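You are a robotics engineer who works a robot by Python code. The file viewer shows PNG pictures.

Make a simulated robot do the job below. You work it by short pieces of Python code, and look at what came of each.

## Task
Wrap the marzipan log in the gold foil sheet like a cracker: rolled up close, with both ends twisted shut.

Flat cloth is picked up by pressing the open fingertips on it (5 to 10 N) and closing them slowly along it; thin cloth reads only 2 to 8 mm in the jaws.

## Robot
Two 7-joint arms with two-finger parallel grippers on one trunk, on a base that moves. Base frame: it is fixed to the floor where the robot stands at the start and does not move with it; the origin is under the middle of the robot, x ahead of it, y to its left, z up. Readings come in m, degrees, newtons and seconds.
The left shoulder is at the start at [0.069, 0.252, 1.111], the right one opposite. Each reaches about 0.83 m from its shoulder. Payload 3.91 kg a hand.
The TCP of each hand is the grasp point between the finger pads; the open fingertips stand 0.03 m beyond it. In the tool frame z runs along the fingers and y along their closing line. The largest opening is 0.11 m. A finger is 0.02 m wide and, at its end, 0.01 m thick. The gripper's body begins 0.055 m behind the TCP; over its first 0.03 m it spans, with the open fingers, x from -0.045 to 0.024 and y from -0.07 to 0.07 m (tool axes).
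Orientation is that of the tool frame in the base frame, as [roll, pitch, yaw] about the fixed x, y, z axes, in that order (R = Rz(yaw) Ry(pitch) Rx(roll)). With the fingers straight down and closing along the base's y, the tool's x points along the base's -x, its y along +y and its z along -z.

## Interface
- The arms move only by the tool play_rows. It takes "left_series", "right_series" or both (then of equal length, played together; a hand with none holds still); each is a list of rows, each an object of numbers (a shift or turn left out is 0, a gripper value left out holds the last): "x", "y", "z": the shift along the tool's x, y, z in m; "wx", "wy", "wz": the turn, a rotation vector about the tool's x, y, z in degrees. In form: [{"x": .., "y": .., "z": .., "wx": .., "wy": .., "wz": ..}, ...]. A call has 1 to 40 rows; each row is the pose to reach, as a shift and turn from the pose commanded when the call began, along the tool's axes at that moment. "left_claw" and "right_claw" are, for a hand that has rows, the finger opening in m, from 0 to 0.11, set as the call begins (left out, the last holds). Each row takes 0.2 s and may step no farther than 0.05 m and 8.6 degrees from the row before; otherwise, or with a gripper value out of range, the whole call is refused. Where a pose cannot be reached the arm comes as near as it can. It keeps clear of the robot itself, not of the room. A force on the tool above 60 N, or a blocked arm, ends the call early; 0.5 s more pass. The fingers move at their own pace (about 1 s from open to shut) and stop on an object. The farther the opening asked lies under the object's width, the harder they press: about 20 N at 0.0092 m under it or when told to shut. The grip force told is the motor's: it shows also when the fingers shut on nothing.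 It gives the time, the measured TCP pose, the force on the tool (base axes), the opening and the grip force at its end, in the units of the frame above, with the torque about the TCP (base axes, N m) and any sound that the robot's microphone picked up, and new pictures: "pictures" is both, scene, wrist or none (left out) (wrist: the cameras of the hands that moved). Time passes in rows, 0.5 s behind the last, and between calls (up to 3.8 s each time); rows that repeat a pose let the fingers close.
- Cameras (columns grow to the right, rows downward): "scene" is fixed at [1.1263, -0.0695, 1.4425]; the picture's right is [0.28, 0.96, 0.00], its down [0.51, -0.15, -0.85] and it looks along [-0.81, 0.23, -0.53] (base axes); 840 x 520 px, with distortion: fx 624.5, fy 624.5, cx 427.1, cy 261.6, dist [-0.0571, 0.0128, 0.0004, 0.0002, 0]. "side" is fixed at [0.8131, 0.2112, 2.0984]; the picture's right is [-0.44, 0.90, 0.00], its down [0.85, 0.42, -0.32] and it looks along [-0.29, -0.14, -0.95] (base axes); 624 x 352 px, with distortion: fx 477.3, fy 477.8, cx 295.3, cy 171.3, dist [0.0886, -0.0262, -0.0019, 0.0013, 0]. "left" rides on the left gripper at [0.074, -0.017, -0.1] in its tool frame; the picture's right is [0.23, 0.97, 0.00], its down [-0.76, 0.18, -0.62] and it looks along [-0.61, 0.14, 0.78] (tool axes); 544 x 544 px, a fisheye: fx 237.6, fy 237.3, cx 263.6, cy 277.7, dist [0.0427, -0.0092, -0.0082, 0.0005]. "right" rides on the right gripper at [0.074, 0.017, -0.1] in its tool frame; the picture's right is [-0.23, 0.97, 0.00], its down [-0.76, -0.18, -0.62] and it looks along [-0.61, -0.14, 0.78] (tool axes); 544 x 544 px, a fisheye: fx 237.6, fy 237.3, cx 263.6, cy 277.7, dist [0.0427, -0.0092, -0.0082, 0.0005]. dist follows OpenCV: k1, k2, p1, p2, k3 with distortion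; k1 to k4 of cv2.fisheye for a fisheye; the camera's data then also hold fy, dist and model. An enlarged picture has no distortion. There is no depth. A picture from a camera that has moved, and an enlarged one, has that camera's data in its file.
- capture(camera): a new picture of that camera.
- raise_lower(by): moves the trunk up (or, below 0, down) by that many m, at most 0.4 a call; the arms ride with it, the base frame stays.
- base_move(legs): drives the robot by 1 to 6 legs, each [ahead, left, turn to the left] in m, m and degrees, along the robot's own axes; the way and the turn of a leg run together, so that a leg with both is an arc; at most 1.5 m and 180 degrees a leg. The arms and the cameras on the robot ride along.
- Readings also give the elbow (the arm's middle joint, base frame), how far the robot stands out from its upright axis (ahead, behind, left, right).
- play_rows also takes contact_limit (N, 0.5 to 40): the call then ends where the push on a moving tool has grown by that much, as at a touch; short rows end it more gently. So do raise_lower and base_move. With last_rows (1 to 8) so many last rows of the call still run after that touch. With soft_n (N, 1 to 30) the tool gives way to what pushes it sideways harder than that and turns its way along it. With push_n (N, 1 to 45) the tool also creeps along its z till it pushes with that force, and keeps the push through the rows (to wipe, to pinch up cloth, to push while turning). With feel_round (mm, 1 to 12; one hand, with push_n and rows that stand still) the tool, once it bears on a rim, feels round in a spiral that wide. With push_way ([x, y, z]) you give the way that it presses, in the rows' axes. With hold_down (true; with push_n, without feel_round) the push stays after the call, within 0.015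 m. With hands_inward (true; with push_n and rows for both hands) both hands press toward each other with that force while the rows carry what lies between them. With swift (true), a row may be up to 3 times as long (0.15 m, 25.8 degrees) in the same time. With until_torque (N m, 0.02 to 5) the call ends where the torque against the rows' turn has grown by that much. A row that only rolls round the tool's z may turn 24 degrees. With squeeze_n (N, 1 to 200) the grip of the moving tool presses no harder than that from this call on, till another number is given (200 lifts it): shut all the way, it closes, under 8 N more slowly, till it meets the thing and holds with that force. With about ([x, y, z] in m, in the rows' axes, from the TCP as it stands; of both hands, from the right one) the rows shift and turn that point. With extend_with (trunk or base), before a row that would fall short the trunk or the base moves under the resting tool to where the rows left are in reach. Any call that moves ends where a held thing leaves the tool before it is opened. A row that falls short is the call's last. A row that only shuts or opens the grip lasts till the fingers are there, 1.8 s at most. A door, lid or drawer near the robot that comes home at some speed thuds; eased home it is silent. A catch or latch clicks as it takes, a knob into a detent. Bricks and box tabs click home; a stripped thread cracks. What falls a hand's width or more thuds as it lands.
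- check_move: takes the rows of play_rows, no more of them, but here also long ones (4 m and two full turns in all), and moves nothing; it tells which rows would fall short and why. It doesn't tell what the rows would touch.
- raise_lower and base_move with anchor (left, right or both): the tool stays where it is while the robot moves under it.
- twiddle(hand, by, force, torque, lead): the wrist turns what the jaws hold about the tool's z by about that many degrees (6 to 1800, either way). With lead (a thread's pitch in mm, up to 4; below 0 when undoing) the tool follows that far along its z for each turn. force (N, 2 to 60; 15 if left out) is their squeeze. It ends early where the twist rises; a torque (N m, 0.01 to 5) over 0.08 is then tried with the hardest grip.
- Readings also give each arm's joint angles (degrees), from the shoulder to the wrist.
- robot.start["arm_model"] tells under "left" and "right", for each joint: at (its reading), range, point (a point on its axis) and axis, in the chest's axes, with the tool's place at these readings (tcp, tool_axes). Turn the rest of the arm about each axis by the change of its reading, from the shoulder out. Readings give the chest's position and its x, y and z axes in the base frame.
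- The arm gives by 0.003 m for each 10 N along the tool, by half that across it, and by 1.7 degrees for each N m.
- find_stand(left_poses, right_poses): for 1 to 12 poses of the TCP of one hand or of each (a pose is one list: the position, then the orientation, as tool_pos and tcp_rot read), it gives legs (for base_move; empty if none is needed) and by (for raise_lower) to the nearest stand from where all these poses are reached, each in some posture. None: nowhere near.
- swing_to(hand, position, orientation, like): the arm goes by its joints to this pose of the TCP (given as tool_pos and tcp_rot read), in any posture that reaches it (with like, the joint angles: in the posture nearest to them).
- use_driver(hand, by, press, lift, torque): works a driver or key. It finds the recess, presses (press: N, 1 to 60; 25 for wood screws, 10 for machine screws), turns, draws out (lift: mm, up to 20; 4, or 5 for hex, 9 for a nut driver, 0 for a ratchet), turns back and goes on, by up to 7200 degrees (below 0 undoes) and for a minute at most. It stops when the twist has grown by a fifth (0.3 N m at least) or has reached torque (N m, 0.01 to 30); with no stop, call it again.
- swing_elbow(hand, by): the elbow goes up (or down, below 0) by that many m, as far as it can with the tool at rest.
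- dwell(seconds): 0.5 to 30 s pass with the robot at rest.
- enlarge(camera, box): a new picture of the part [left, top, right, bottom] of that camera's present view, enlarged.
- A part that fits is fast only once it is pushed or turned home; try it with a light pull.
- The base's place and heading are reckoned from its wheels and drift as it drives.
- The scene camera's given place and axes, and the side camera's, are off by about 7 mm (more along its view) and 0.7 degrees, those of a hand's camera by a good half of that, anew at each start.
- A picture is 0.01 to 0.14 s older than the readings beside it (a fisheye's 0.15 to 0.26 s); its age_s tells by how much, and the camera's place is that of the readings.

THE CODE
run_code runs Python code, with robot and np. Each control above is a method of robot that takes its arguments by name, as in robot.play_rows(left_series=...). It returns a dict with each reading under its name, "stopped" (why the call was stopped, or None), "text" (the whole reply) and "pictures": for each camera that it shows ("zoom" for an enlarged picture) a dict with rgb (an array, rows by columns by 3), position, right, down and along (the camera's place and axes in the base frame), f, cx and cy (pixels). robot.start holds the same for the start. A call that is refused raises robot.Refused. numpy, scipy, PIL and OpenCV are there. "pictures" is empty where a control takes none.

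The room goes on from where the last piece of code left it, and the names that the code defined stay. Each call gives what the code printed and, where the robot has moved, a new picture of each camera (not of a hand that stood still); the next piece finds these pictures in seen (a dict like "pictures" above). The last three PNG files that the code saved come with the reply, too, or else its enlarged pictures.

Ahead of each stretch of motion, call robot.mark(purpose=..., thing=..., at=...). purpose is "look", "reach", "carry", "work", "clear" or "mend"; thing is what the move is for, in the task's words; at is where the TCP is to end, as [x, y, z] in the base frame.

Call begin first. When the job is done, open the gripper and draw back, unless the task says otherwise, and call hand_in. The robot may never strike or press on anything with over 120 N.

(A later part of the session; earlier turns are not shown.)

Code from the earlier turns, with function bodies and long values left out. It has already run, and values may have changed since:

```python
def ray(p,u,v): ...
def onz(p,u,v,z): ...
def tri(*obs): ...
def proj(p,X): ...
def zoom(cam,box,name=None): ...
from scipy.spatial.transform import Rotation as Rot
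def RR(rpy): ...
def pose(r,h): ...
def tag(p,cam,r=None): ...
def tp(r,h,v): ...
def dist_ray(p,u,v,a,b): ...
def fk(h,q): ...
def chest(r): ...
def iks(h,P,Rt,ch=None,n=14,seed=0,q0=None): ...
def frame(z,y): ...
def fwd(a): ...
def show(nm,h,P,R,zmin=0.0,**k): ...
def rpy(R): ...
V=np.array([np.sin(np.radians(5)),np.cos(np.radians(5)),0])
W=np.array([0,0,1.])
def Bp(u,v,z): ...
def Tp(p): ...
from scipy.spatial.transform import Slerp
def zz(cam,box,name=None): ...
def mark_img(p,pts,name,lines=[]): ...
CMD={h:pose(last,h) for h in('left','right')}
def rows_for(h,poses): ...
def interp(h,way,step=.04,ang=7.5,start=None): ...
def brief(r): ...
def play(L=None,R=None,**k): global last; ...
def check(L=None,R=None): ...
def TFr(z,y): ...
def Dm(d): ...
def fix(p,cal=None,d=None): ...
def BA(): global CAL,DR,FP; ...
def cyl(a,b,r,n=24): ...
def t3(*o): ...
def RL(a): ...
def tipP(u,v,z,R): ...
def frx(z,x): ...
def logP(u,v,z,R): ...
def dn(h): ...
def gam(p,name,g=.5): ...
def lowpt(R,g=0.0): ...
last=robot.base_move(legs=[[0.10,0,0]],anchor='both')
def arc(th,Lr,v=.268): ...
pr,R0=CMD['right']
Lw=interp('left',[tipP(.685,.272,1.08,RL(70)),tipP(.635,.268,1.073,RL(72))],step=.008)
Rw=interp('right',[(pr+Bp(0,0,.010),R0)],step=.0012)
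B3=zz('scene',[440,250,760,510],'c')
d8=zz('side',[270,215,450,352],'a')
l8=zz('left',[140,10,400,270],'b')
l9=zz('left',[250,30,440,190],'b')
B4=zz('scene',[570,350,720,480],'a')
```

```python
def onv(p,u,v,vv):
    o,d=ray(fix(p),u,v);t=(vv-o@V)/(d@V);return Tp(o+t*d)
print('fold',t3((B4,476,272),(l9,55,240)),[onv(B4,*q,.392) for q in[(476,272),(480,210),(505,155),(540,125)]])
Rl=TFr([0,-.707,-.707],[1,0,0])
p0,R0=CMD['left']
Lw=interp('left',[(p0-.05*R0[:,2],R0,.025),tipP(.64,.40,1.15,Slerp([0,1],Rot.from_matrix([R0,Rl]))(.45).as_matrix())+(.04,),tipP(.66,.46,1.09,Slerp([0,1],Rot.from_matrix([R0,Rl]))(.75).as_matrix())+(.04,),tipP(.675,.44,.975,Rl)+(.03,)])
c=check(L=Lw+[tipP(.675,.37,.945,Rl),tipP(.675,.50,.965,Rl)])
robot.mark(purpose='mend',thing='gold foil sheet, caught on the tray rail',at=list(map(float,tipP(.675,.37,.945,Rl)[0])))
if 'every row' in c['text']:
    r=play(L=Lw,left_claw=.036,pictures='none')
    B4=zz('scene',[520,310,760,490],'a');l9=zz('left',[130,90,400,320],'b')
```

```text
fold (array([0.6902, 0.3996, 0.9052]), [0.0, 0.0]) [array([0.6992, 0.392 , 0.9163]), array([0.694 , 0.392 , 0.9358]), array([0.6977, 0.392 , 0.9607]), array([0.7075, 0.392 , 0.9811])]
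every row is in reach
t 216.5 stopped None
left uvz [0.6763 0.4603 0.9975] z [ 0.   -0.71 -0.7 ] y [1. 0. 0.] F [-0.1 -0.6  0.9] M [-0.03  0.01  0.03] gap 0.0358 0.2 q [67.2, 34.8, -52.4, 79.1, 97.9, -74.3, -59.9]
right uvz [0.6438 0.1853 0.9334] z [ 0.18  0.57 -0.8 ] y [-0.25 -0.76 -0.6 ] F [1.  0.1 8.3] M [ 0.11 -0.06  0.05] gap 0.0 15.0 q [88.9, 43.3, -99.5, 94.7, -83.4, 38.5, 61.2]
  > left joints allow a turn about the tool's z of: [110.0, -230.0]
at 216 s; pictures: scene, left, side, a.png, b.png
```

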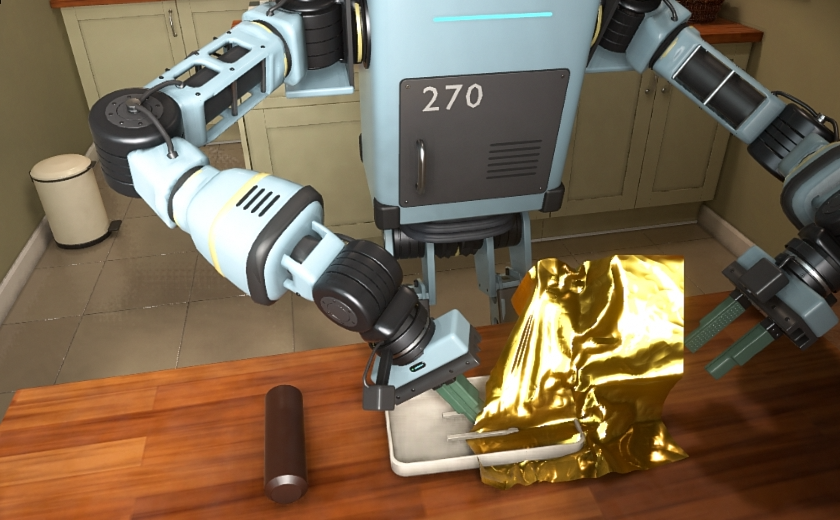

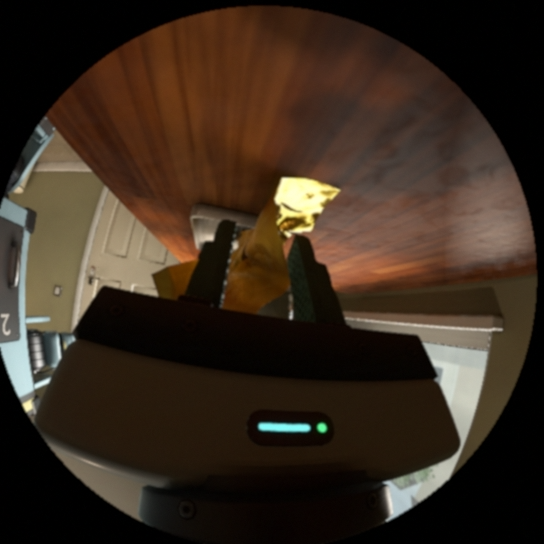

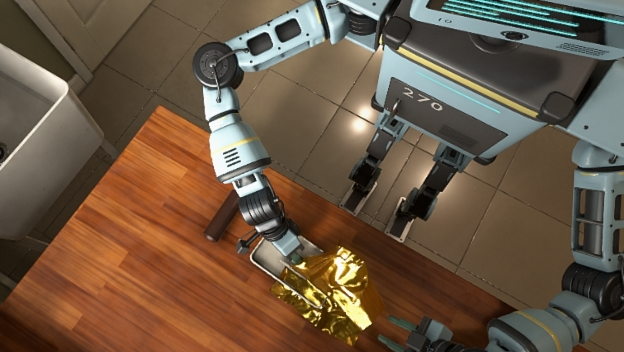

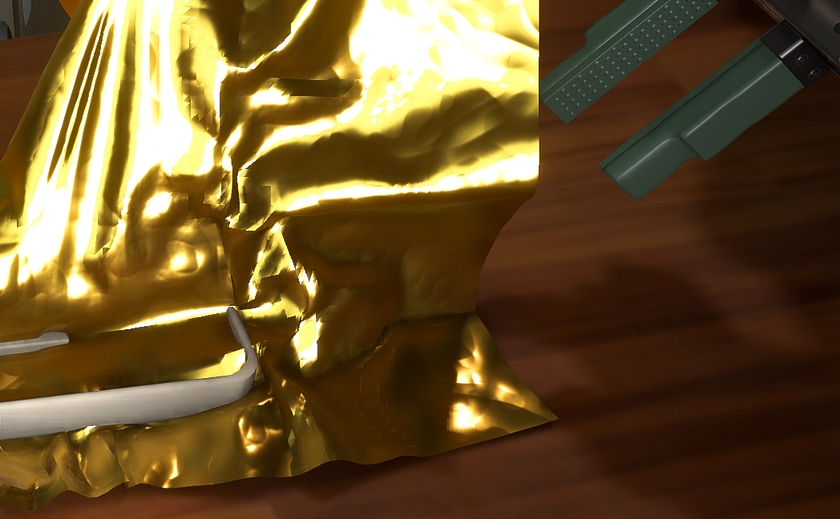

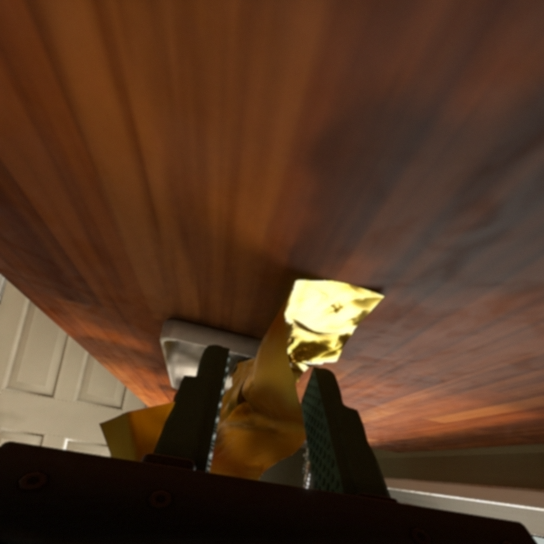

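```python
print(t3((B4,477,312),(l9,295,280)),t3((B4,557,419),(l9,384,296)))
for q in[(285,320),(288,355),(300,400)]: print(onv(l9,*q,.398))
r=play(L=interp('left',[tipP(.686,.405,.952,Rl),tipP(.686,.371,.928,Rl)],step=.012),pictures='none')
r=play(L=[CMD['left']]*2,left_claw=0,pictures='none')
r=play(L=interp('left',[tipP(.69,.45,.95,Rl)],step=.004),contact_limit=12,pictures='none')
B4=zz('scene',[400,230,800,510],'a');r8=zz('right',[110,90,350,330],'b')
```

```text
(array([0.6906, 0.3993, 0.9071]), [0.0025, 0.0025]) (array([0.7449, 0.4014, 0.9051]), [0.0023, 0.0023])
[0.6864 0.398  0.9331]
[0.6913 0.398  0.953 ]
[0.702  0.398  0.9772]
t 218.5 stopped None
left uvz [0.6875 0.3919 0.9475] z [ 0.   -0.71 -0.7 ] y [1. 0. 0.] F [ 0.  -0.3 -0.1] M [-0.03  0.02  0.  ] gap 0.0358 0.1 q [66.0, 24.7, -55.5, 71.2, 92.5, -69.1, -60.8]
right uvz [0.6438 0.1853 0.9333] z [ 0.18  0.57 -0.8 ] y [-0.25 -0.76 -0.6 ] F [-0.2  0.8  8.5] M [ 0.07 -0.04  0.  ] gap 0.0 14.2 q [88.8, 43.3, -99.5, 94.7, -83.4, 38.4, 61.2]
  > left joints allow a turn about the tool's z of: [110.0, -230.0]
t 219.8 stopped None
left uvz [0.6871 0.392  0.9479] z [ 0.   -0.71 -0.7 ] y [ 1. -0.  0.] F [ 1.1 -0.1 -0.2] M [ 0.04  0.   -0.05] gap 0.0017 19.7 q [65.9, 24.8, -55.5, 71.4, 92.5, -69.1, -60.7]
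right uvz [0.6438 0.1853 0.9333] z [ 0.18  0.57 -0.8 ] y [-0.25 -0.76 -0.6 ] F [1.5 0.1 9.3] M [ 0.08 -0.06  0.01] gap 0.0 14.2 q [88.8, 43.3, -99.5, 94.7, -83.4, 38.4, 61.2]
  > left_mean force: [-0.28, 0.0, 0.12]
  > right_mean force: [-0.08, 0.59, 8.47]
  > left joints allow a turn about the tool's z of: [110.0, -230.0]
t 223.6 stopped stopped in row 16 (left hand): the force on the tool changed by as much as was asked; the commanded pose now lies on the row's line, as far along as the tool got
left uvz [0.6888 0.4399 0.9642] z [ 0.   -0.71 -0.7 ] y [ 1. -0.  0.] F [-0.3 -0.2  0.1] M [ 0.02 -0.01 -0.01] gap 0.0017 20.0 q [66.8, 30.2, -54.3, 72.6, 96.5, -72.1, -63.7]
right uvz [0.6429 0.1903 0.9334] z [ 0.19  0.59 -0.79] y [-0.24 -0.75 -0.61] F [0.3 0.2 0.3] M [-0.01  0.01  0.  ] gap 0.0 14.6 q [88.6, 43.1, -99.3, 94.9, -83.3, 37.9, 61.2]
  > left joints allow a turn about the tool's z of: [100.0, -240.0]
  > stopped in row 16 (left hand): the force on the tool changed by as much as was asked; the commanded pose now lies on the row's line, as far along as the tool got
at 224 s; pictures: scene, right, left, side, a.png, b.png
```

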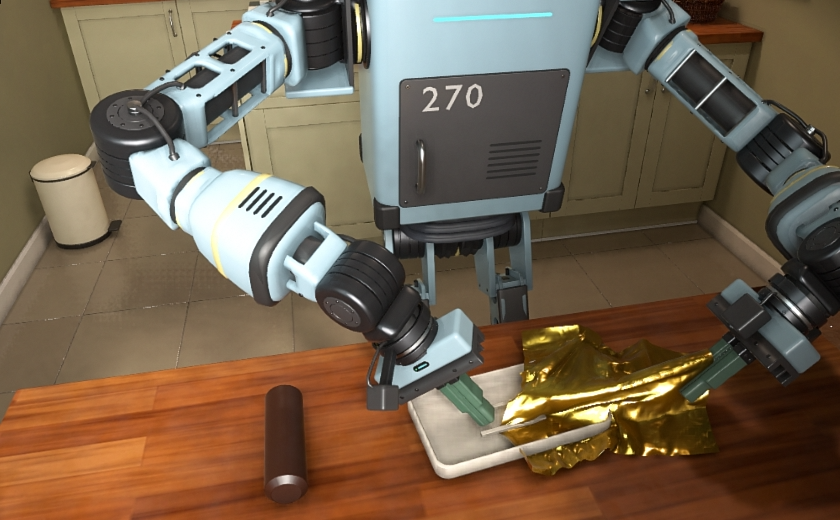

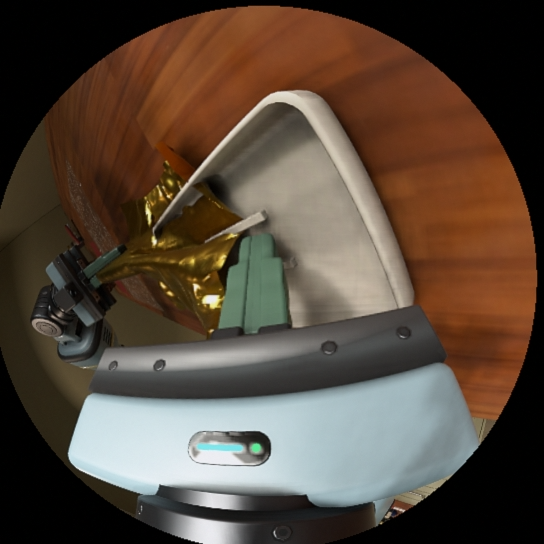

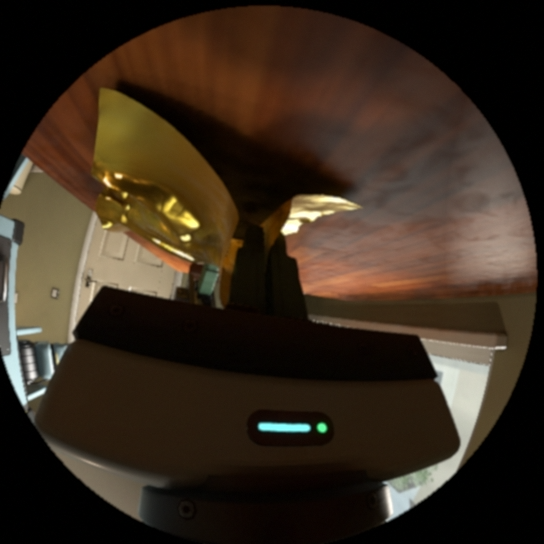

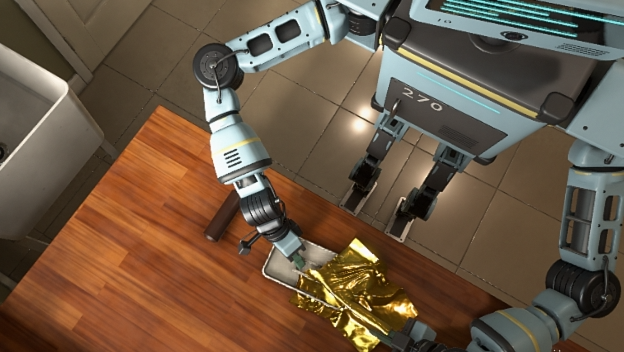

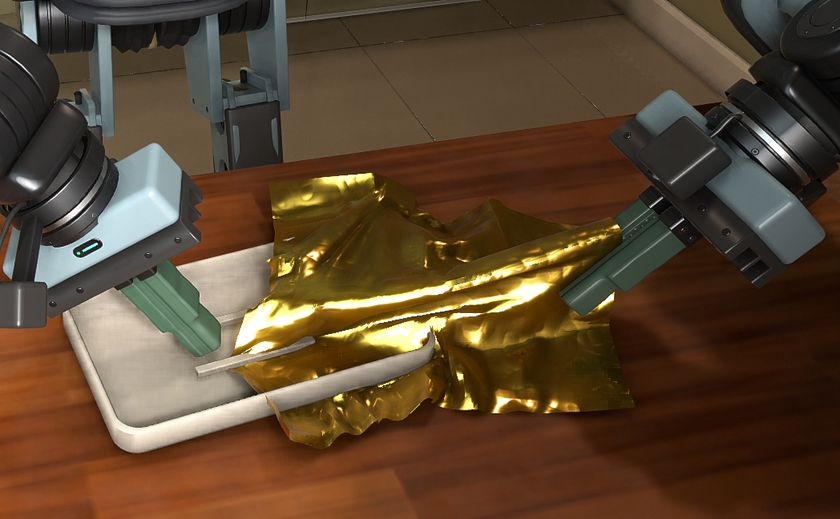

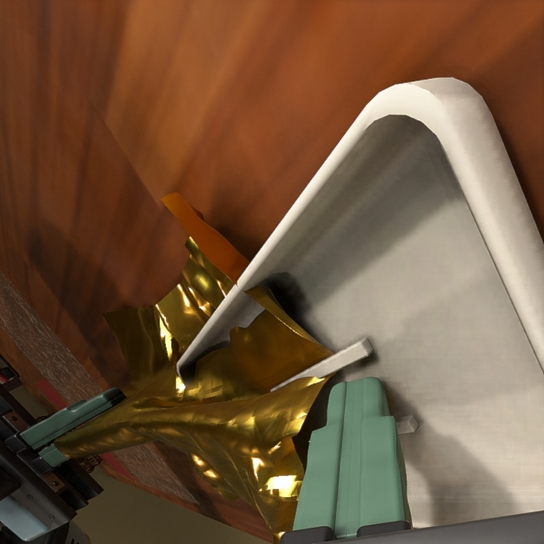

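```python
B4=zz('scene',[475,385,615,475]);gam(B4,'a',.8);r8=zz('right',[195,190,285,280]);gam(r8,'b',.7);d8=zz('side',[280,240,380,330]);gam(d8,'c',.8)
```

```text
at 224 s; pictures: a.png, b.png, c.png
```

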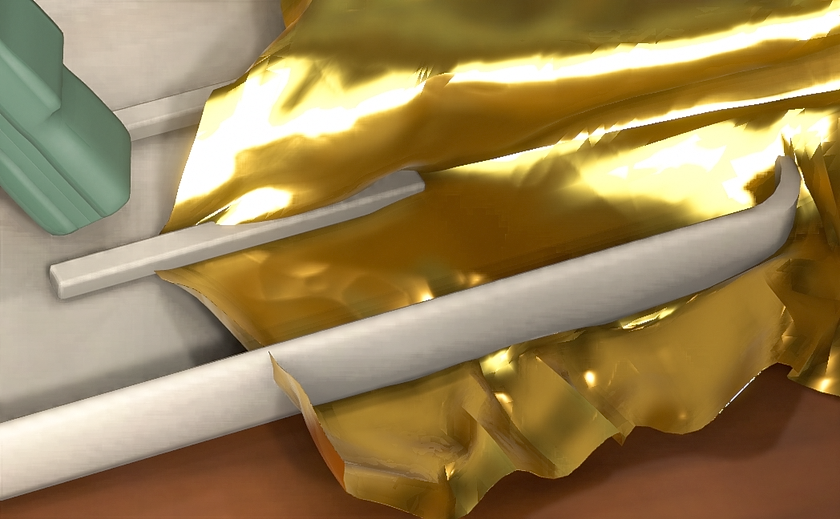

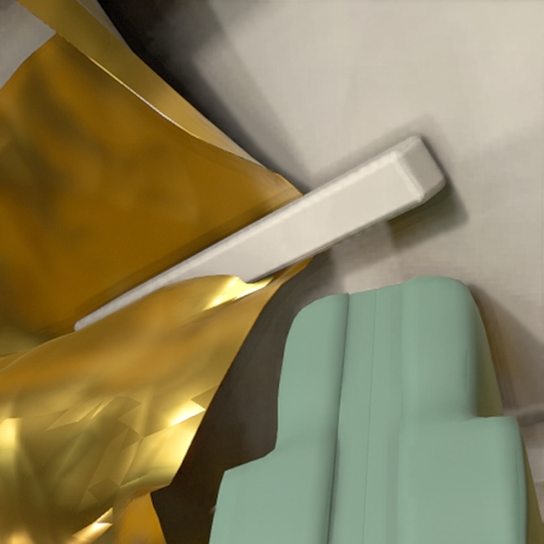

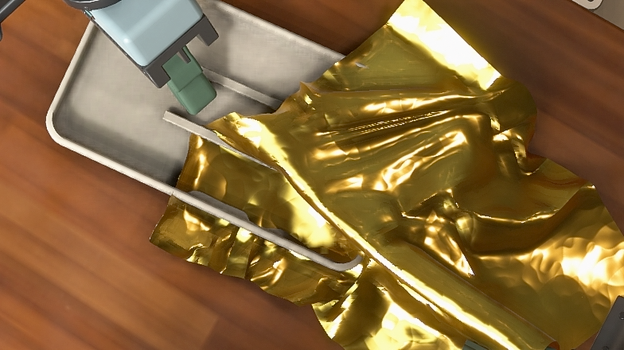

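```python
CMD['right']=pose(last,'right');CMD['left']=pose(last,'left')
r=play(L=interp('left',[tipP(.689,.409,.972,Rl)],step=.008),pictures='none')
r=play(R=[CMD['right']]*6,push_n=32,push_way=dn('right'),hold_down=True,pictures='none')
r=play(L=interp('left',[tipP(.697,.462,.999,Rl)],step=.003),contact_limit=24,pictures='none')
B4=zz('scene',[400,230,800,510],'a');r8=zz('right',[110,90,350,330],'b')
```

```text
t 225.2 stopped None
left uvz [0.6917 0.4309 0.9898] z [-0.   -0.71 -0.71] y [ 1. -0. -0.] F [ 0.   0.7 -0.2] M [ 0.04  0.05 -0.03] gap 0.0017 19.6 q [69.1, 29.6, -54.0, 74.1, 96.3, -73.9, -59.7]
right uvz [0.6429 0.1906 0.9332] z [ 0.18  0.58 -0.79] y [-0.24 -0.75 -0.61] F [-0.6 -0.5 -0.2] M [0.   0.   0.04] gap 0.0 14.4 q [88.6, 43.0, -99.3, 94.8, -83.4, 37.9, 61.3]
  > left joints allow a turn about the tool's z of: [110.0, -230.0]
t 226.8 stopped None
left uvz [0.688  0.4303 0.991 ] z [-0.01 -0.71 -0.71] y [ 1.   -0.01 -0.01] F [ 0.  -0.4  1. ] M [-0.02 -0.01 -0.02] gap 0.0017 20.4 q [69.0, 29.5, -54.0, 73.9, 96.3, -73.9, -59.9]
right uvz [0.6432 0.1887 0.9333] z [ 0.19  0.6  -0.78] y [-0.24 -0.74 -0.63] F [-4.8 -3.7 33. ] M [0.25 0.15 0.05] gap 0.0 14.6 q [87.5, 43.1, -98.5, 94.1, -82.4, 37.1, 59.5]
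  > left_mean force: [0.18, -0.24, -0.09]
  > right_mean force: [-3.43, -2.65, 24.5]
  > right_still pressing with: 32
  > right joints allow a turn about the tool's z of: [170.0, -230.0]
t 230.3 stopped stopped in row 15 (left hand): the force on the tool changed by as much as was asked; the commanded pose now lies on the row's line, as far along as the tool got
left uvz [0.6907 0.4535 0.9988] z [-0.01 -0.71 -0.7 ] y [ 1.   -0.01 -0.  ] F [-1.2 -6.7 -4. ] M [ 0.06  0.03 -0.01] gap 0.0018 19.9 q [69.3, 31.1, -52.4, 73.4, 97.5, -76.3, -61.7]
right uvz [0.6466 0.1978 0.9323] z [ 0.2   0.62 -0.76] y [-0.23 -0.73 -0.65] F [ 3.4 12.9 31.7] M [ 0.67 -0.    0.04] gap 0.0 14.2 q [86.7, 42.5, -97.9, 93.7, -82.0, 35.8, 58.6]
  > right_still pressing with: 32
  > left joints allow a turn about the tool's z of: [110.0, -230.0]
  > stopped in row 15 (left hand): the force on the tool changed by as much as was asked; the commanded pose now lies on the row's line, as far along as the tool got
at 232 s; pictures: scene, right, left, side, a.png, b.png
```

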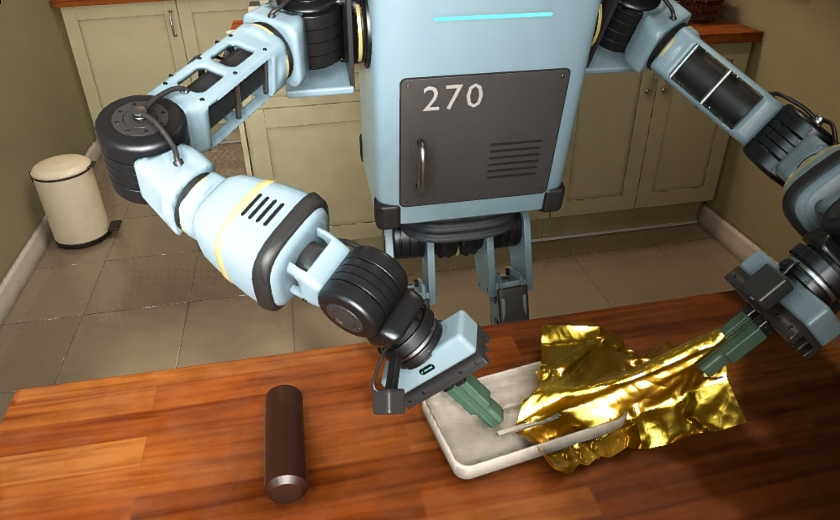

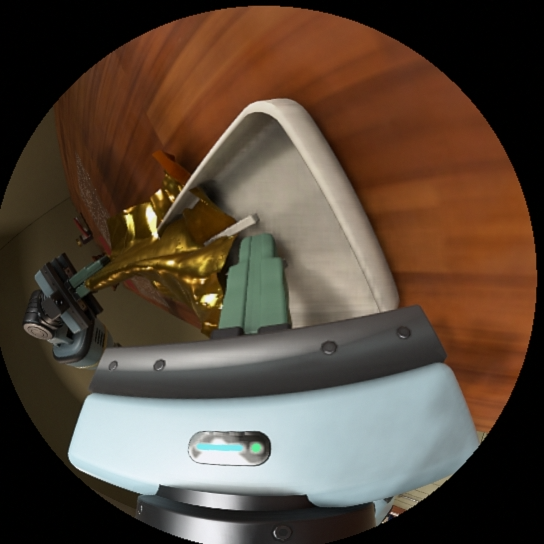

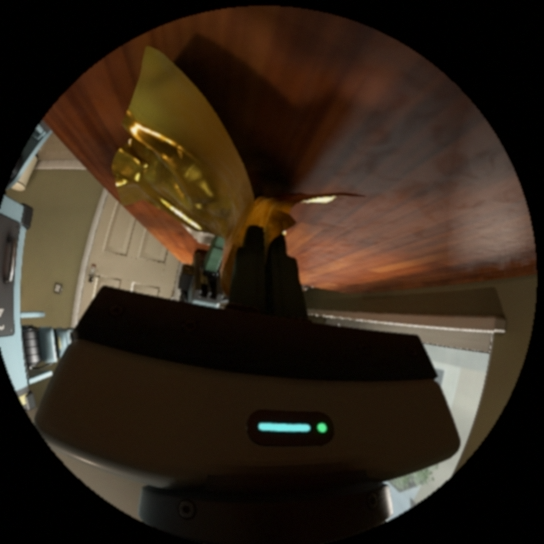

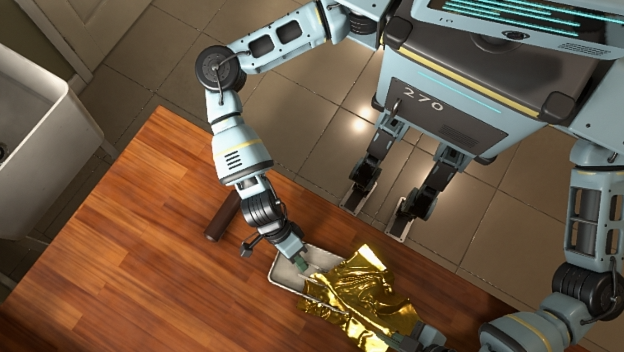

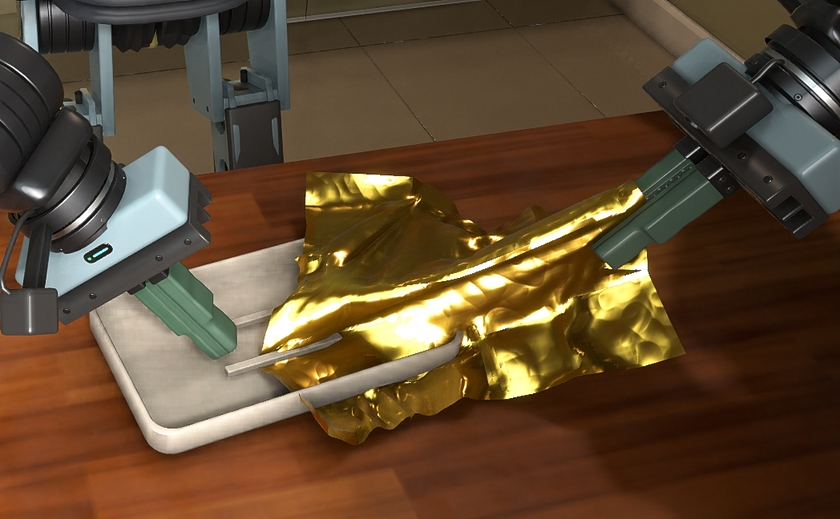

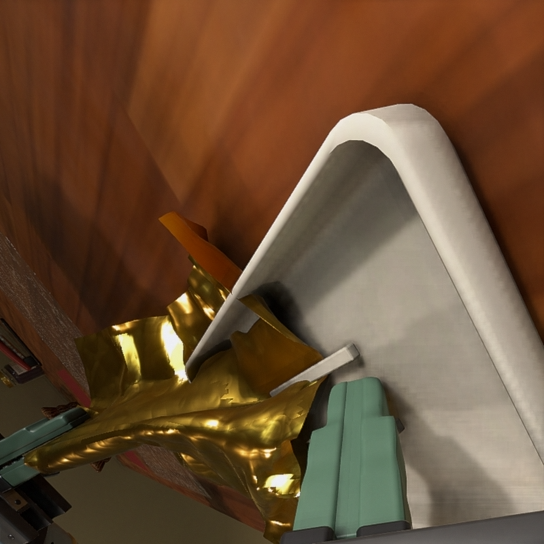

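```python
a_=Tp(onz(fix(r8),355,347,.909));b_=Tp(onz(fix(r8),272,393,.909));print(a_,b_)
a2=Tp(onz(fix(B4),227,368,.909));b2=Tp(onz(fix(B4),340,335,.909));print(a2,b2)
print('col1',Tp(onz(fix(B4),260,366,.905)),'far rim',Tp(onz(fix(B4),170,432,.92)),Tp(onz(fix(B4),300,396,.92)),Tp(onz(fix(B4),440,345,.92)))
print('finger',Tp(last['right_tool_pos']+lowpt(pose(last,'right')[1])))
```

```text
[0.6753 0.2059 0.909 ] [0.6636 0.2862 0.909 ]
[0.6706 0.2106 0.909 ] [0.6603 0.2885 0.909 ]
col1 [0.6701 0.2323 0.905 ] far rim [0.7177 0.1611 0.92  ] [0.7095 0.2419 0.92  ] [0.6909 0.3397 0.92  ]
finger [0.6503 0.2091 0.903 ]
at 232 s; pictures: none, as the robot has not moved
```

```python
CMD['right']=pose(last,'right');CMD['left']=pose(last,'left')
ut=np.array([1,.0,0]);vt=np.array([0,1,0])
Rq4=frx(.55*vt-.83*W,ut)
Pq4=Bp(.695,.197,.904)-lowpt(Rq4)
p0,R0=CMD['right']
Rw=interp('right',[(p0+Bp(0,-.006,.025),R0,.009),(Pq4+[0,0,.022],Rq4,.015),(Pq4+[0,0,.01],Rq4,.012)])
r=play(L=interp('left',[tipP(.685,.425,.962,Rl)],step=.005),R=Rw,pictures='none')
r=play(R=interp('right',[(Pq4-[0,0,.008],Rq4)],step=.003),contact_limit=5,pictures='none')
print(Tp(last['right_tool_pos']+lowpt(Rq4)))
r=play(R=[CMD['right']]*5,push_n=28,push_way=dn('right'),hold_down=True,pictures='none')
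r=play(L=interp('left',[tipP(.68,.51,.99,Rl)],step=.004),contact_limit=20,pictures='none')
B4=zz('scene',[440,260,840,520],'a');r8=zz('right',[110,120,330,340],'b')
```

```text
t 238.8 stopped None
left uvz [0.6875 0.448  0.9867] z [ 0.01 -0.71 -0.71] y [1.   0.01 0.  ] F [-0.3 -0.2 -0.3] M [ 0.04 -0.02 -0.02] gap 0.0018 19.5 q [67.5, 31.6, -52.6, 75.6, 95.9, -73.8, -60.2]
right uvz [0.6932 0.1823 0.9339] z [-0.01  0.52 -0.85] y [-0.01 -0.85 -0.52] F [ 1.5  0.  14.9] M [ 0.09 -0.1   0.05] gap 0.0 14.9 q [87.9, 31.8, -93.2, 70.3, -69.0, 58.7, 28.7]
  > left joints allow a turn about the tool's z of: [110.0, -230.0]
  > right joints allow a turn about the tool's z of: [150.0, -200.0]
t 240.1 stopped stopped in row 2 (right hand): the force on the tool changed by as much as was asked; the commanded pose now lies on the row's line, as far along as the tool got
left uvz [0.6871 0.4472 0.988 ] z [ 0.01 -0.71 -0.71] y [1.   0.01 0.  ] F [-0.5 -0.2 -0.7] M [-0.01  0.01  0.01] gap 0.0018 20.4 q [67.7, 31.7, -52.5, 75.9, 95.9, -73.8, -60.0]
right uvz [0.6946 0.1821 0.9336] z [-0.01  0.52 -0.85] y [-0.   -0.85 -0.52] F [0.9 0.8 0.8] M [ 0.   -0.03 -0.03] gap 0.0 15.0 q [88.1, 31.7, -93.0, 70.3, -69.1, 58.9, 28.7]
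  > right joints allow a turn about the tool's z of: [150.0, -200.0]
  > stopped in row 2 (right hand): the force on the tool changed by as much as was asked; the commanded pose now lies on the row's line, as far along as the tool got
[0.6946 0.1904 0.9031]
t 241.6 stopped None
left uvz [0.6855 0.4466 0.9871] z [ 0.01 -0.71 -0.71] y [1.   0.01 0.  ] F [ 0.9  0.5 -0.6] M [-0.01  0.04 -0.02] gap 0.0018 20.5 q [67.4, 31.5, -52.7, 75.5, 95.9, -73.7, -60.3]
right uvz [0.6944 0.1818 0.9331] z [-0.01  0.53 -0.85] y [-0.   -0.85 -0.53] F [-4.8 -4.7 28.8] M [0.09 0.12 0.03] gap 0.0 14.5 q [87.3, 31.5, -92.4, 69.2, -68.6, 58.8, 27.5]
  > left_mean force: [-0.02, 0.27, -0.11]
  > right_mean force: [-4.08, -2.35, 21.1]
  > right_still pressing with: 28
  > right joints allow a turn about the tool's z of: [170.0, -200.0]
t 244.3 stopped stopped in row 10 (left hand): the force on the tool changed by as much as was asked; the commanded pose now lies on the row's line, as far along as the tool got
left uvz [0.6834 0.4651 0.9912] z [ 0.   -0.71 -0.7 ] y [ 1. -0.  0.] F [ 0.  -9.2 -5.1] M [-0.02  0.02  0.  ] gap 0.0018 19.8 q [67.0, 33.6, -51.1, 76.1, 97.3, -75.7, -61.9]
right uvz [0.6967 0.1876 0.9336] z [ 0.    0.55 -0.83] y [-0.   -0.83 -0.55] F [ 0.8 11.  26.6] M [ 0.57  0.02 -0.18] gap 0.0 14.3 q [86.9, 31.1, -91.9, 69.2, -68.2, 57.7, 27.3]
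  > right_still pressing with: 28
  > left joints allow a turn about the tool's z of: [110.0, -230.0]
  > stopped in row 10 (left hand): the force on the tool changed by as much as was asked; the commanded pose now lies on the row's line, as far along as the tool got
at 245 s; pictures: scene, right, left, side, a.png, b.png
```

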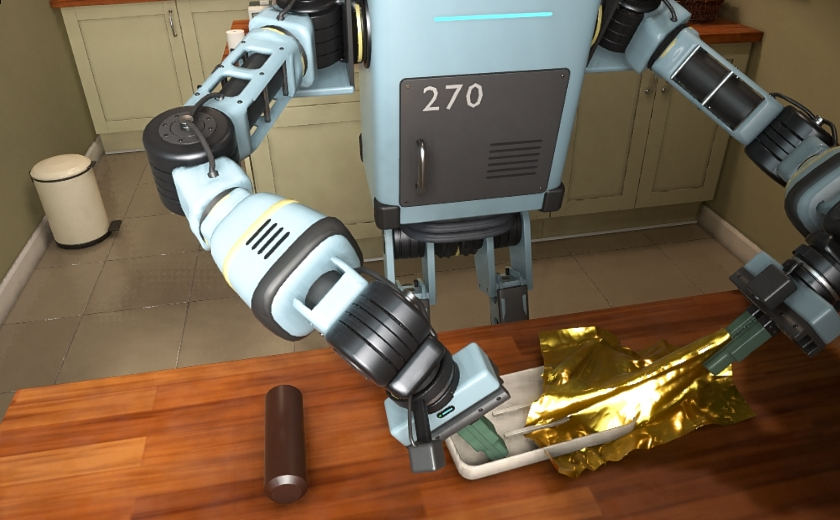

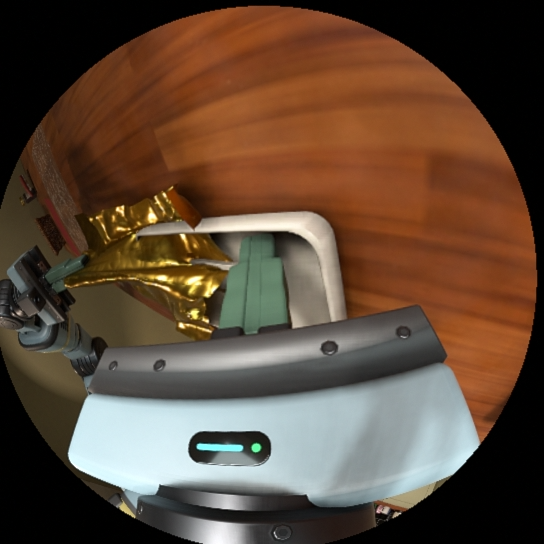

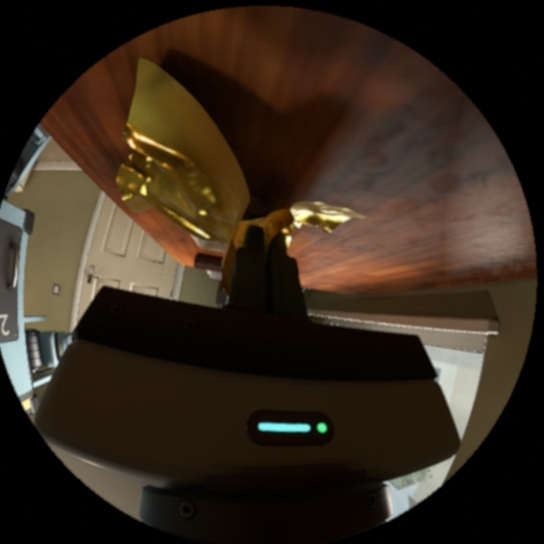

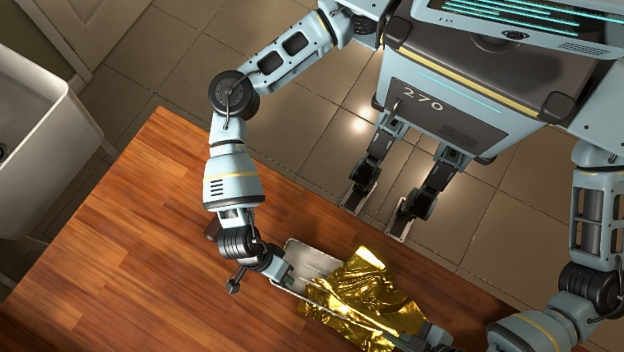

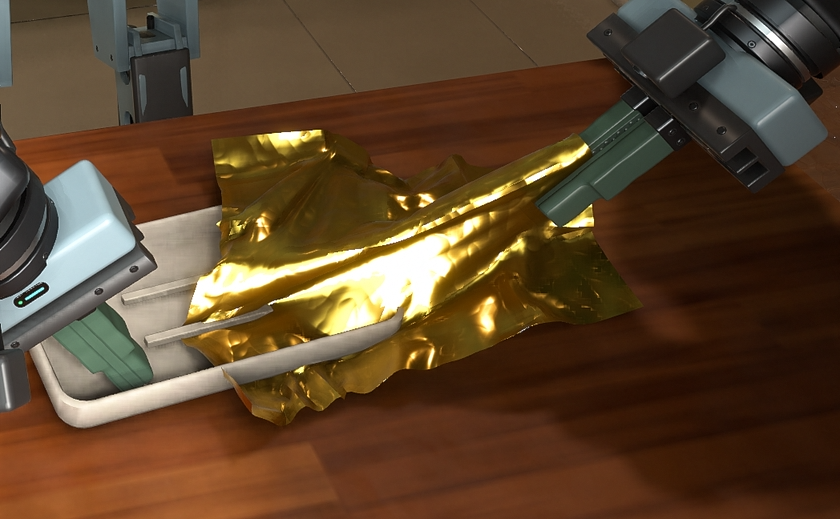

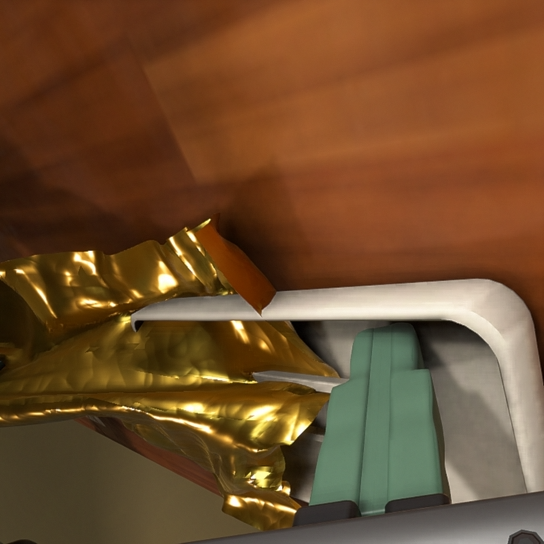

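```python
Rl2=Rot.from_rotvec([0,0,np.radians(25)]).as_matrix()@Rl
CMD['left']=pose(last,'left')
r=play(L=interp('left',[tipP(.64,.44,.962,Slerp([0,1],Rot.from_matrix([Rl,Rl2]))(.5).as_matrix()),tipP(.592,.424,.955,Rl2)],step=.008),pictures='none')
r=play(L=interp('left',[tipP(.565,.485,.975,Rl2)],step=.004),contact_limit=20,pictures='none')
B4=zz('scene',[440,260,840,520],'a');r8=zz('right',[110,140,330,360],'b')
```

```text
t 247.9 stopped None
left uvz [0.5854 0.4435 0.9805] z [ 0.31 -0.64 -0.7 ] y [0.9  0.43 0.01] F [ 5.3 -5.6 -2.5] M [-0.09 -0.13  0.03] gap 0.0018 20.0 q [52.5, 47.7, -52.7, 115.6, 68.8, -55.5, -11.7]
right uvz [0.6956 0.1857 0.9335] z [-0.01  0.54 -0.84] y [ 0.01 -0.84 -0.54] F [-6.1  3.8 29.4] M [0.33 0.13 0.29] gap 0.0 14.2 q [87.1, 31.2, -92.1, 69.0, -68.2, 58.8, 26.6]
  > right_still pressing with: 28
  > left joints allow a turn about the tool's z of: [170.0, -220.0]
t 252.2 stopped stopped in row 18 (left hand): the force on the tool changed by as much as was asked; the commanded pose now lies on the row's line, as far along as the tool got
left uvz [0.5633 0.4904 0.9945] z [ 0.31 -0.64 -0.7 ] y [0.9  0.43 0.  ] F [  6.9 -13.4  -7. ] M [-0.03  0.01 -0.01] gap 0.001 20.1 q [49.5, 57.4, -49.0, 120.7, 76.1, -53.4, -15.8]
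right uvz [0.6924 0.1919 0.9326] z [-0.02  0.56 -0.83] y [ 0.01 -0.83 -0.56] F [-6.6 13.8 25.6] M [0.62 0.15 0.22] gap 0.0 14.5 q [86.7, 31.0, -91.8, 69.4, -67.7, 58.4, 26.7]
  > right_still pressing with: 28
  > left joints allow a turn about the tool's z of: [160.0, -190.0]
  > stopped in row 18 (left hand): the force on the tool changed by as much as was asked; the commanded pose now lies on the row's line, as far along as the tool got
at 253 s; pictures: scene, right, left, side, a.png, b.png
```

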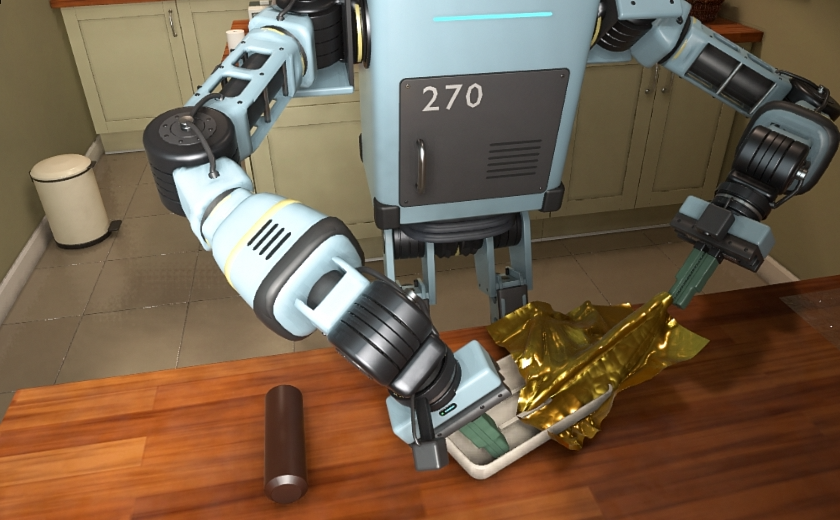

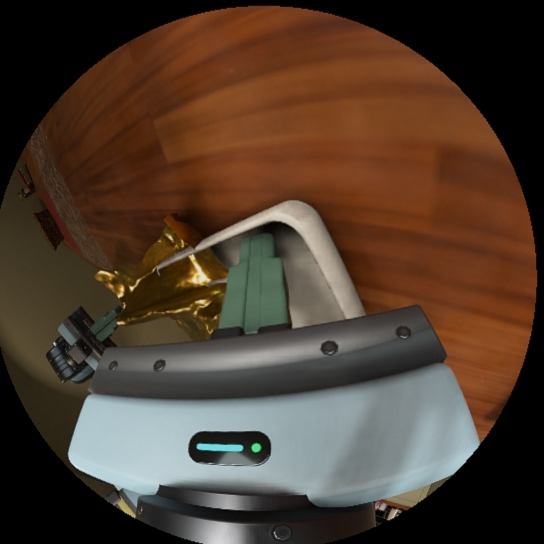

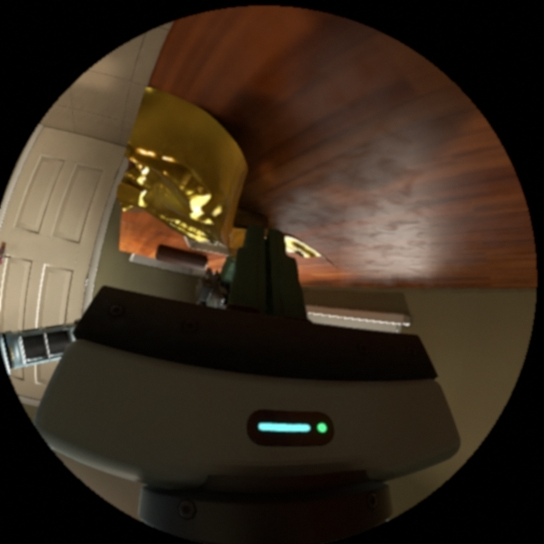

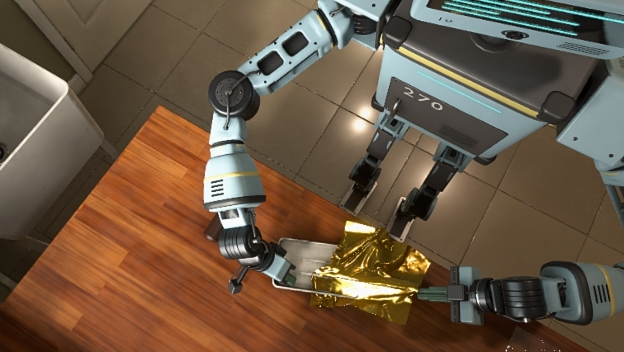

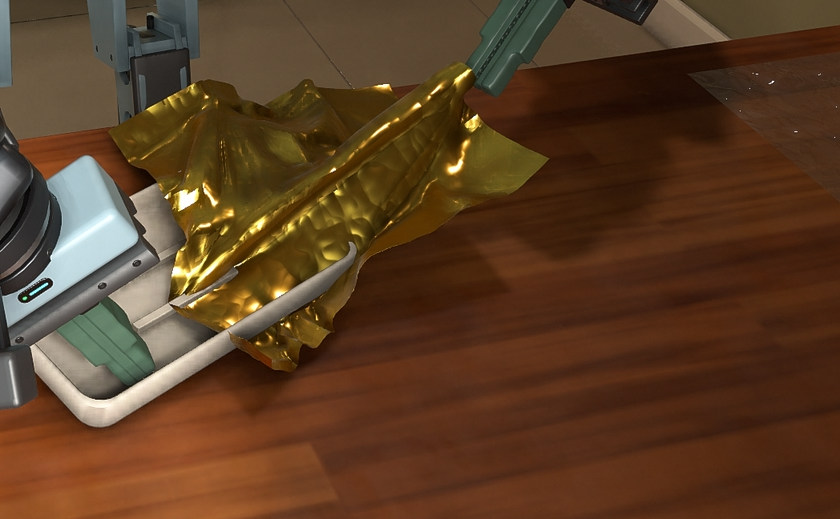

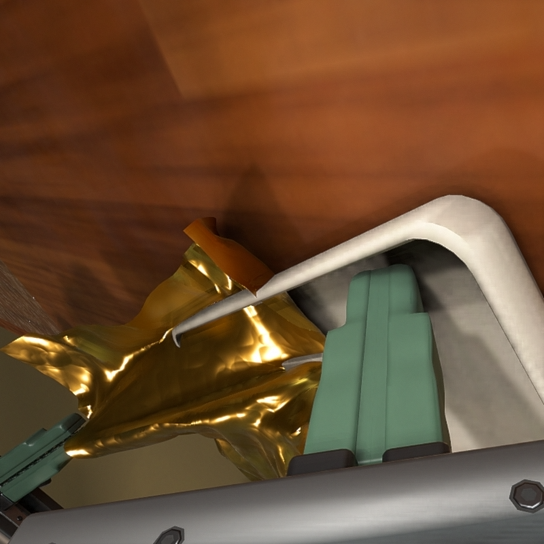

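```python
B4=zz('scene',[490,355,630,445]);gam(B4,'a',.7)
last=robot.dwell(seconds=4);brief(last)
B5=zz('scene',[490,355,630,445]);gam(B5,'b',.7);d8=zz('side',[295,255,375,320]);gam(d8,'c',.8)
```

```text
t 256.9 stopped None
left uvz [0.5636 0.4903 0.9947] z [ 0.31 -0.63 -0.71] y [0.9  0.43 0.  ] F [  6.1 -13.9  -6.3] M [-0.03 -0.   -0.03] gap 0.001 19.9 q [49.8, 57.2, -49.1, 120.7, 75.6, -54.0, -14.9]
right uvz [0.6924 0.1919 0.9326] z [-0.02  0.56 -0.83] y [ 0.01 -0.83 -0.56] F [-8.1 13.5 27.9] M [0.65 0.19 0.2 ] gap 0.0 14.3 q [86.8, 31.0, -91.8, 69.4, -67.8, 58.4, 26.8]
  > left_mean force: [5.44, -14.18, -6.69]
  > right_mean force: [-6.51, 14.81, 27.1]
  > right_still pressing with: 28
at 257 s; pictures: scene, side, a.png, b.png, c.png
```

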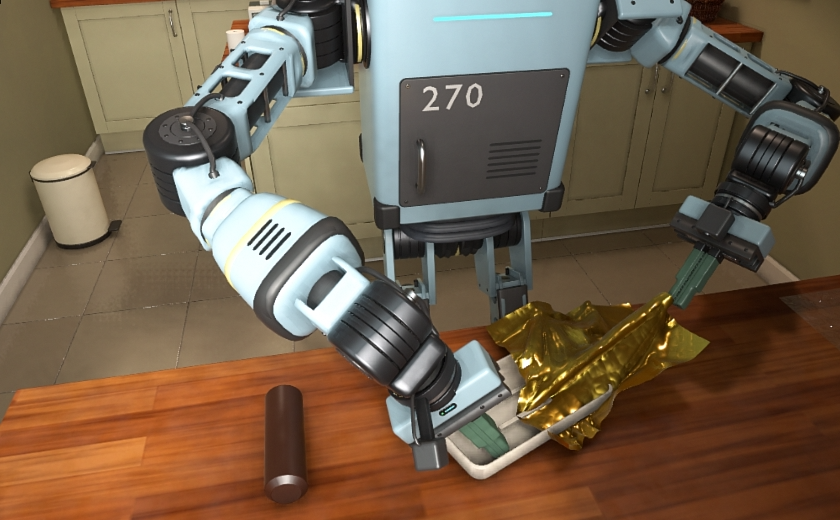

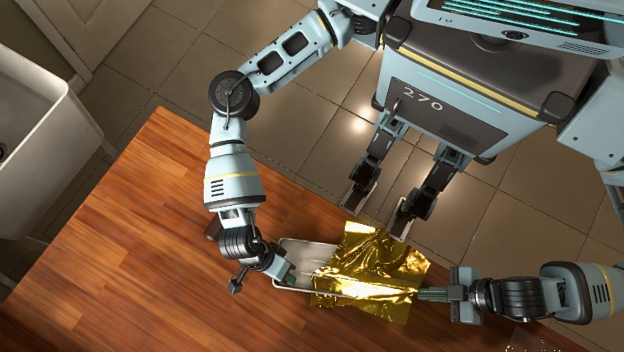

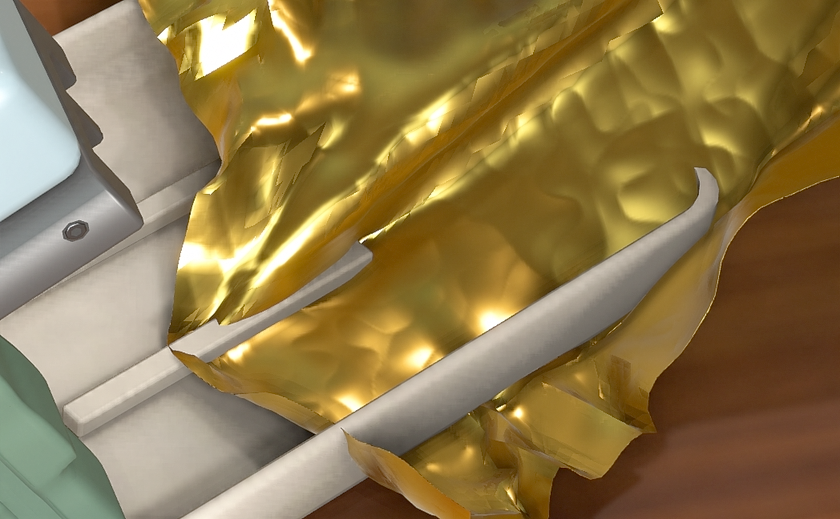

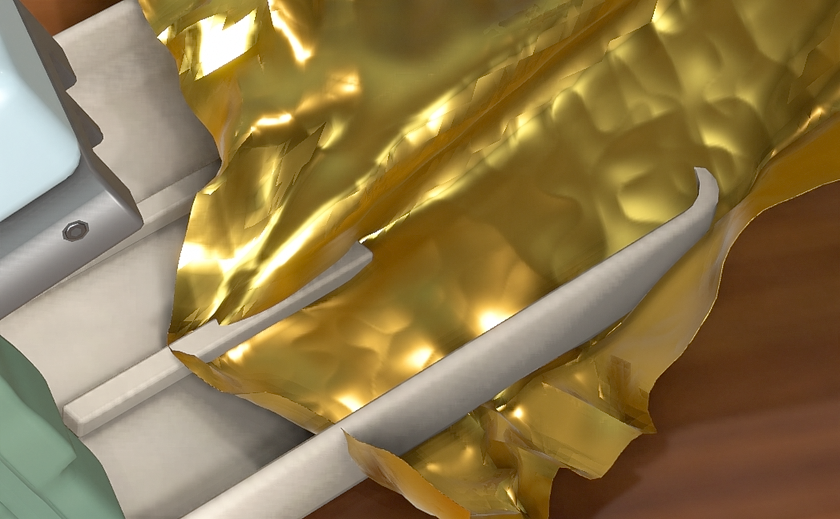

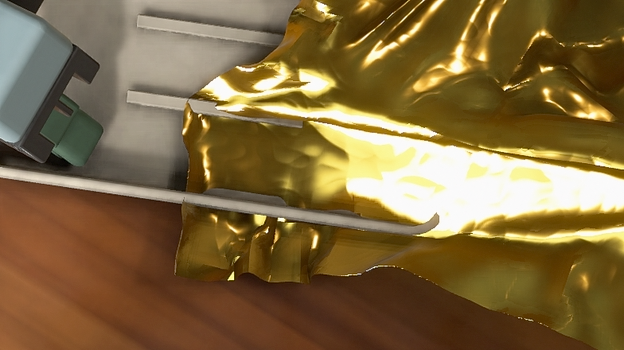

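```python
print(t3((B5,68,412),(d8,128,97)),t3((B5,364,246),(d8,302,123)))
print('near rail R',Tp(onz(fix(d8),138,21,.909)))
print('col1',t3((B5,170,345),(d8,190,99)),'col2',t3((B5,216,321),(d8,216,106)))
print('far-left rim',t3((B5,708,195),(d8,432,226)))
print('finger',Tp(last['right_tool_pos']+lowpt(pose(last,'right')[1])),'left tips',Tp(tp(last,'left',[0,0,.03])))
```

```text
(array([0.6653, 0.2143, 0.9099]), [0.0012, 0.0012]) (array([0.6357, 0.2872, 0.9103]), [0.0005, 0.0005])
near rail R [0.6343 0.2019 0.909 ]
col1 (array([0.6521, 0.2392, 0.9095]), [0.0004, 0.0004]) col2 (array([0.6487, 0.2504, 0.9101]), [0.0007, 0.0007])
far-left rim (array([0.6462, 0.3576, 0.9198]), [0.0006, 0.0006])
finger [0.692  0.2003 0.9021] left tips [0.5729 0.4713 0.9735]
at 257 s; pictures: none, as the robot has not moved
```

```python
CMD['left']=pose(last,'left');CMD['right']=pose(last,'right')
pl,RlN=CMD['left']
r=play(L=interp('left',[(pl+Bp(.004,-.009,-.008),RlN)],step=.004),pictures='none')
r=play(R=[CMD['right']]*4,push_n=6,push_way=dn('right'),hold_down=True,pictures='none')
pr,R0=CMD['right']
Rl3=Rot.from_rotvec([0,0,np.radians(8)]).as_matrix()@Rl
n=24
Lw=interp('left',[tipP(.60,.415,.955,Rl3)],step=.003)[:n] if 0 else None
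def lin(a,b,n):
    sl=Slerp([0,1],Rot.from_matrix([a[1],b[1]]));return [(a[0]+(b[0]-a[0])*(i+1)/n,sl((i+1)/n).as_matrix()) for i in range(n)]
Lw=lin(CMD['left'],tipP(.605,.413,.958,Rl3),14)
Rw=lin((pr-[0,0,.003],R0),(pr+Bp(-.04,-.072,-.003),R0),14)
r=play(L=Lw,R=Rw,pictures='none');CMD['right']=Rw[-1]
B4=zz('scene',[380,260,780,510],'a');d8=zz('side',[245,190,445,345],'b')
```

```text
t 258.1 stopped None
left uvz [0.5653 0.4879 0.9876] z [ 0.31 -0.63 -0.71] y [0.9  0.44 0.01] F [ 0.5 -4.3 -1.1] M [-0.01 -0.   -0.03] gap 0.001 20.3 q [49.7, 55.9, -49.7, 119.7, 74.4, -54.1, -14.8]
right uvz [0.6938 0.1897 0.9338] z [-0.01  0.55 -0.83] y [ 0.   -0.83 -0.55] F [-4.7 10.1 26.5] M [0.53 0.11 0.06] gap 0.0 14.5 q [86.8, 31.1, -91.9, 69.3, -68.0, 58.3, 27.0]
  > right_still pressing with: 28
  > left joints allow a turn about the tool's z of: [160.0, -220.0]
t 259.1 stopped None
left uvz [0.5686 0.4863 0.9881] z [ 0.31 -0.63 -0.71] y [0.9  0.44 0.01] F [ 2.1 -1.6 -1.1] M [-0.03  0.01 -0.05] gap 0.001 19.8 q [49.8, 56.1, -49.6, 120.0, 74.5, -54.2, -14.7]
right uvz [0.6945 0.1831 0.9349] z [-0.01  0.53 -0.85] y [-0.   -0.85 -0.53] F [-1.9  1.7  5.5] M [ 0.11  0.01 -0.02] gap 0.0 14.5 q [87.7, 31.6, -92.6, 70.1, -69.1, 58.8, 28.5]
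  > left_mean force: [1.18, -3.81, -1.38]
  > right_mean force: [-1.75, 5.96, 12.38]
  > right_still pressing with: 6
  > right joints allow a turn about the tool's z of: [150.0, -200.0]
t 262.5 stopped None
left uvz [0.6035 0.4324 0.9788] z [ 0.1  -0.7  -0.71] y [0.99 0.14 0.  ] F [-0.6 -1.7 -0.1] M [-0.    0.01 -0.07] gap 0.0009 19.8 q [57.9, 41.9, -53.1, 102.6, 87.0, -63.3, -38.6]
right uvz [0.6556 0.1111 0.9343] z [-0.    0.53 -0.85] y [-0.   -0.85 -0.53] F [1.4 2.2 8.1] M [ 0.17 -0.08 -0.09] gap 0.0 14.7 q [86.4, 45.0, -92.2, 82.0, -69.5, 58.1, 26.6]
  > left joints allow a turn about the tool's z of: [130.0, -210.0]
  > right joints allow a turn about the tool's z of: [170.0, -200.0]
at 263 s; pictures: scene, right, left, side, a.png, b.png
```

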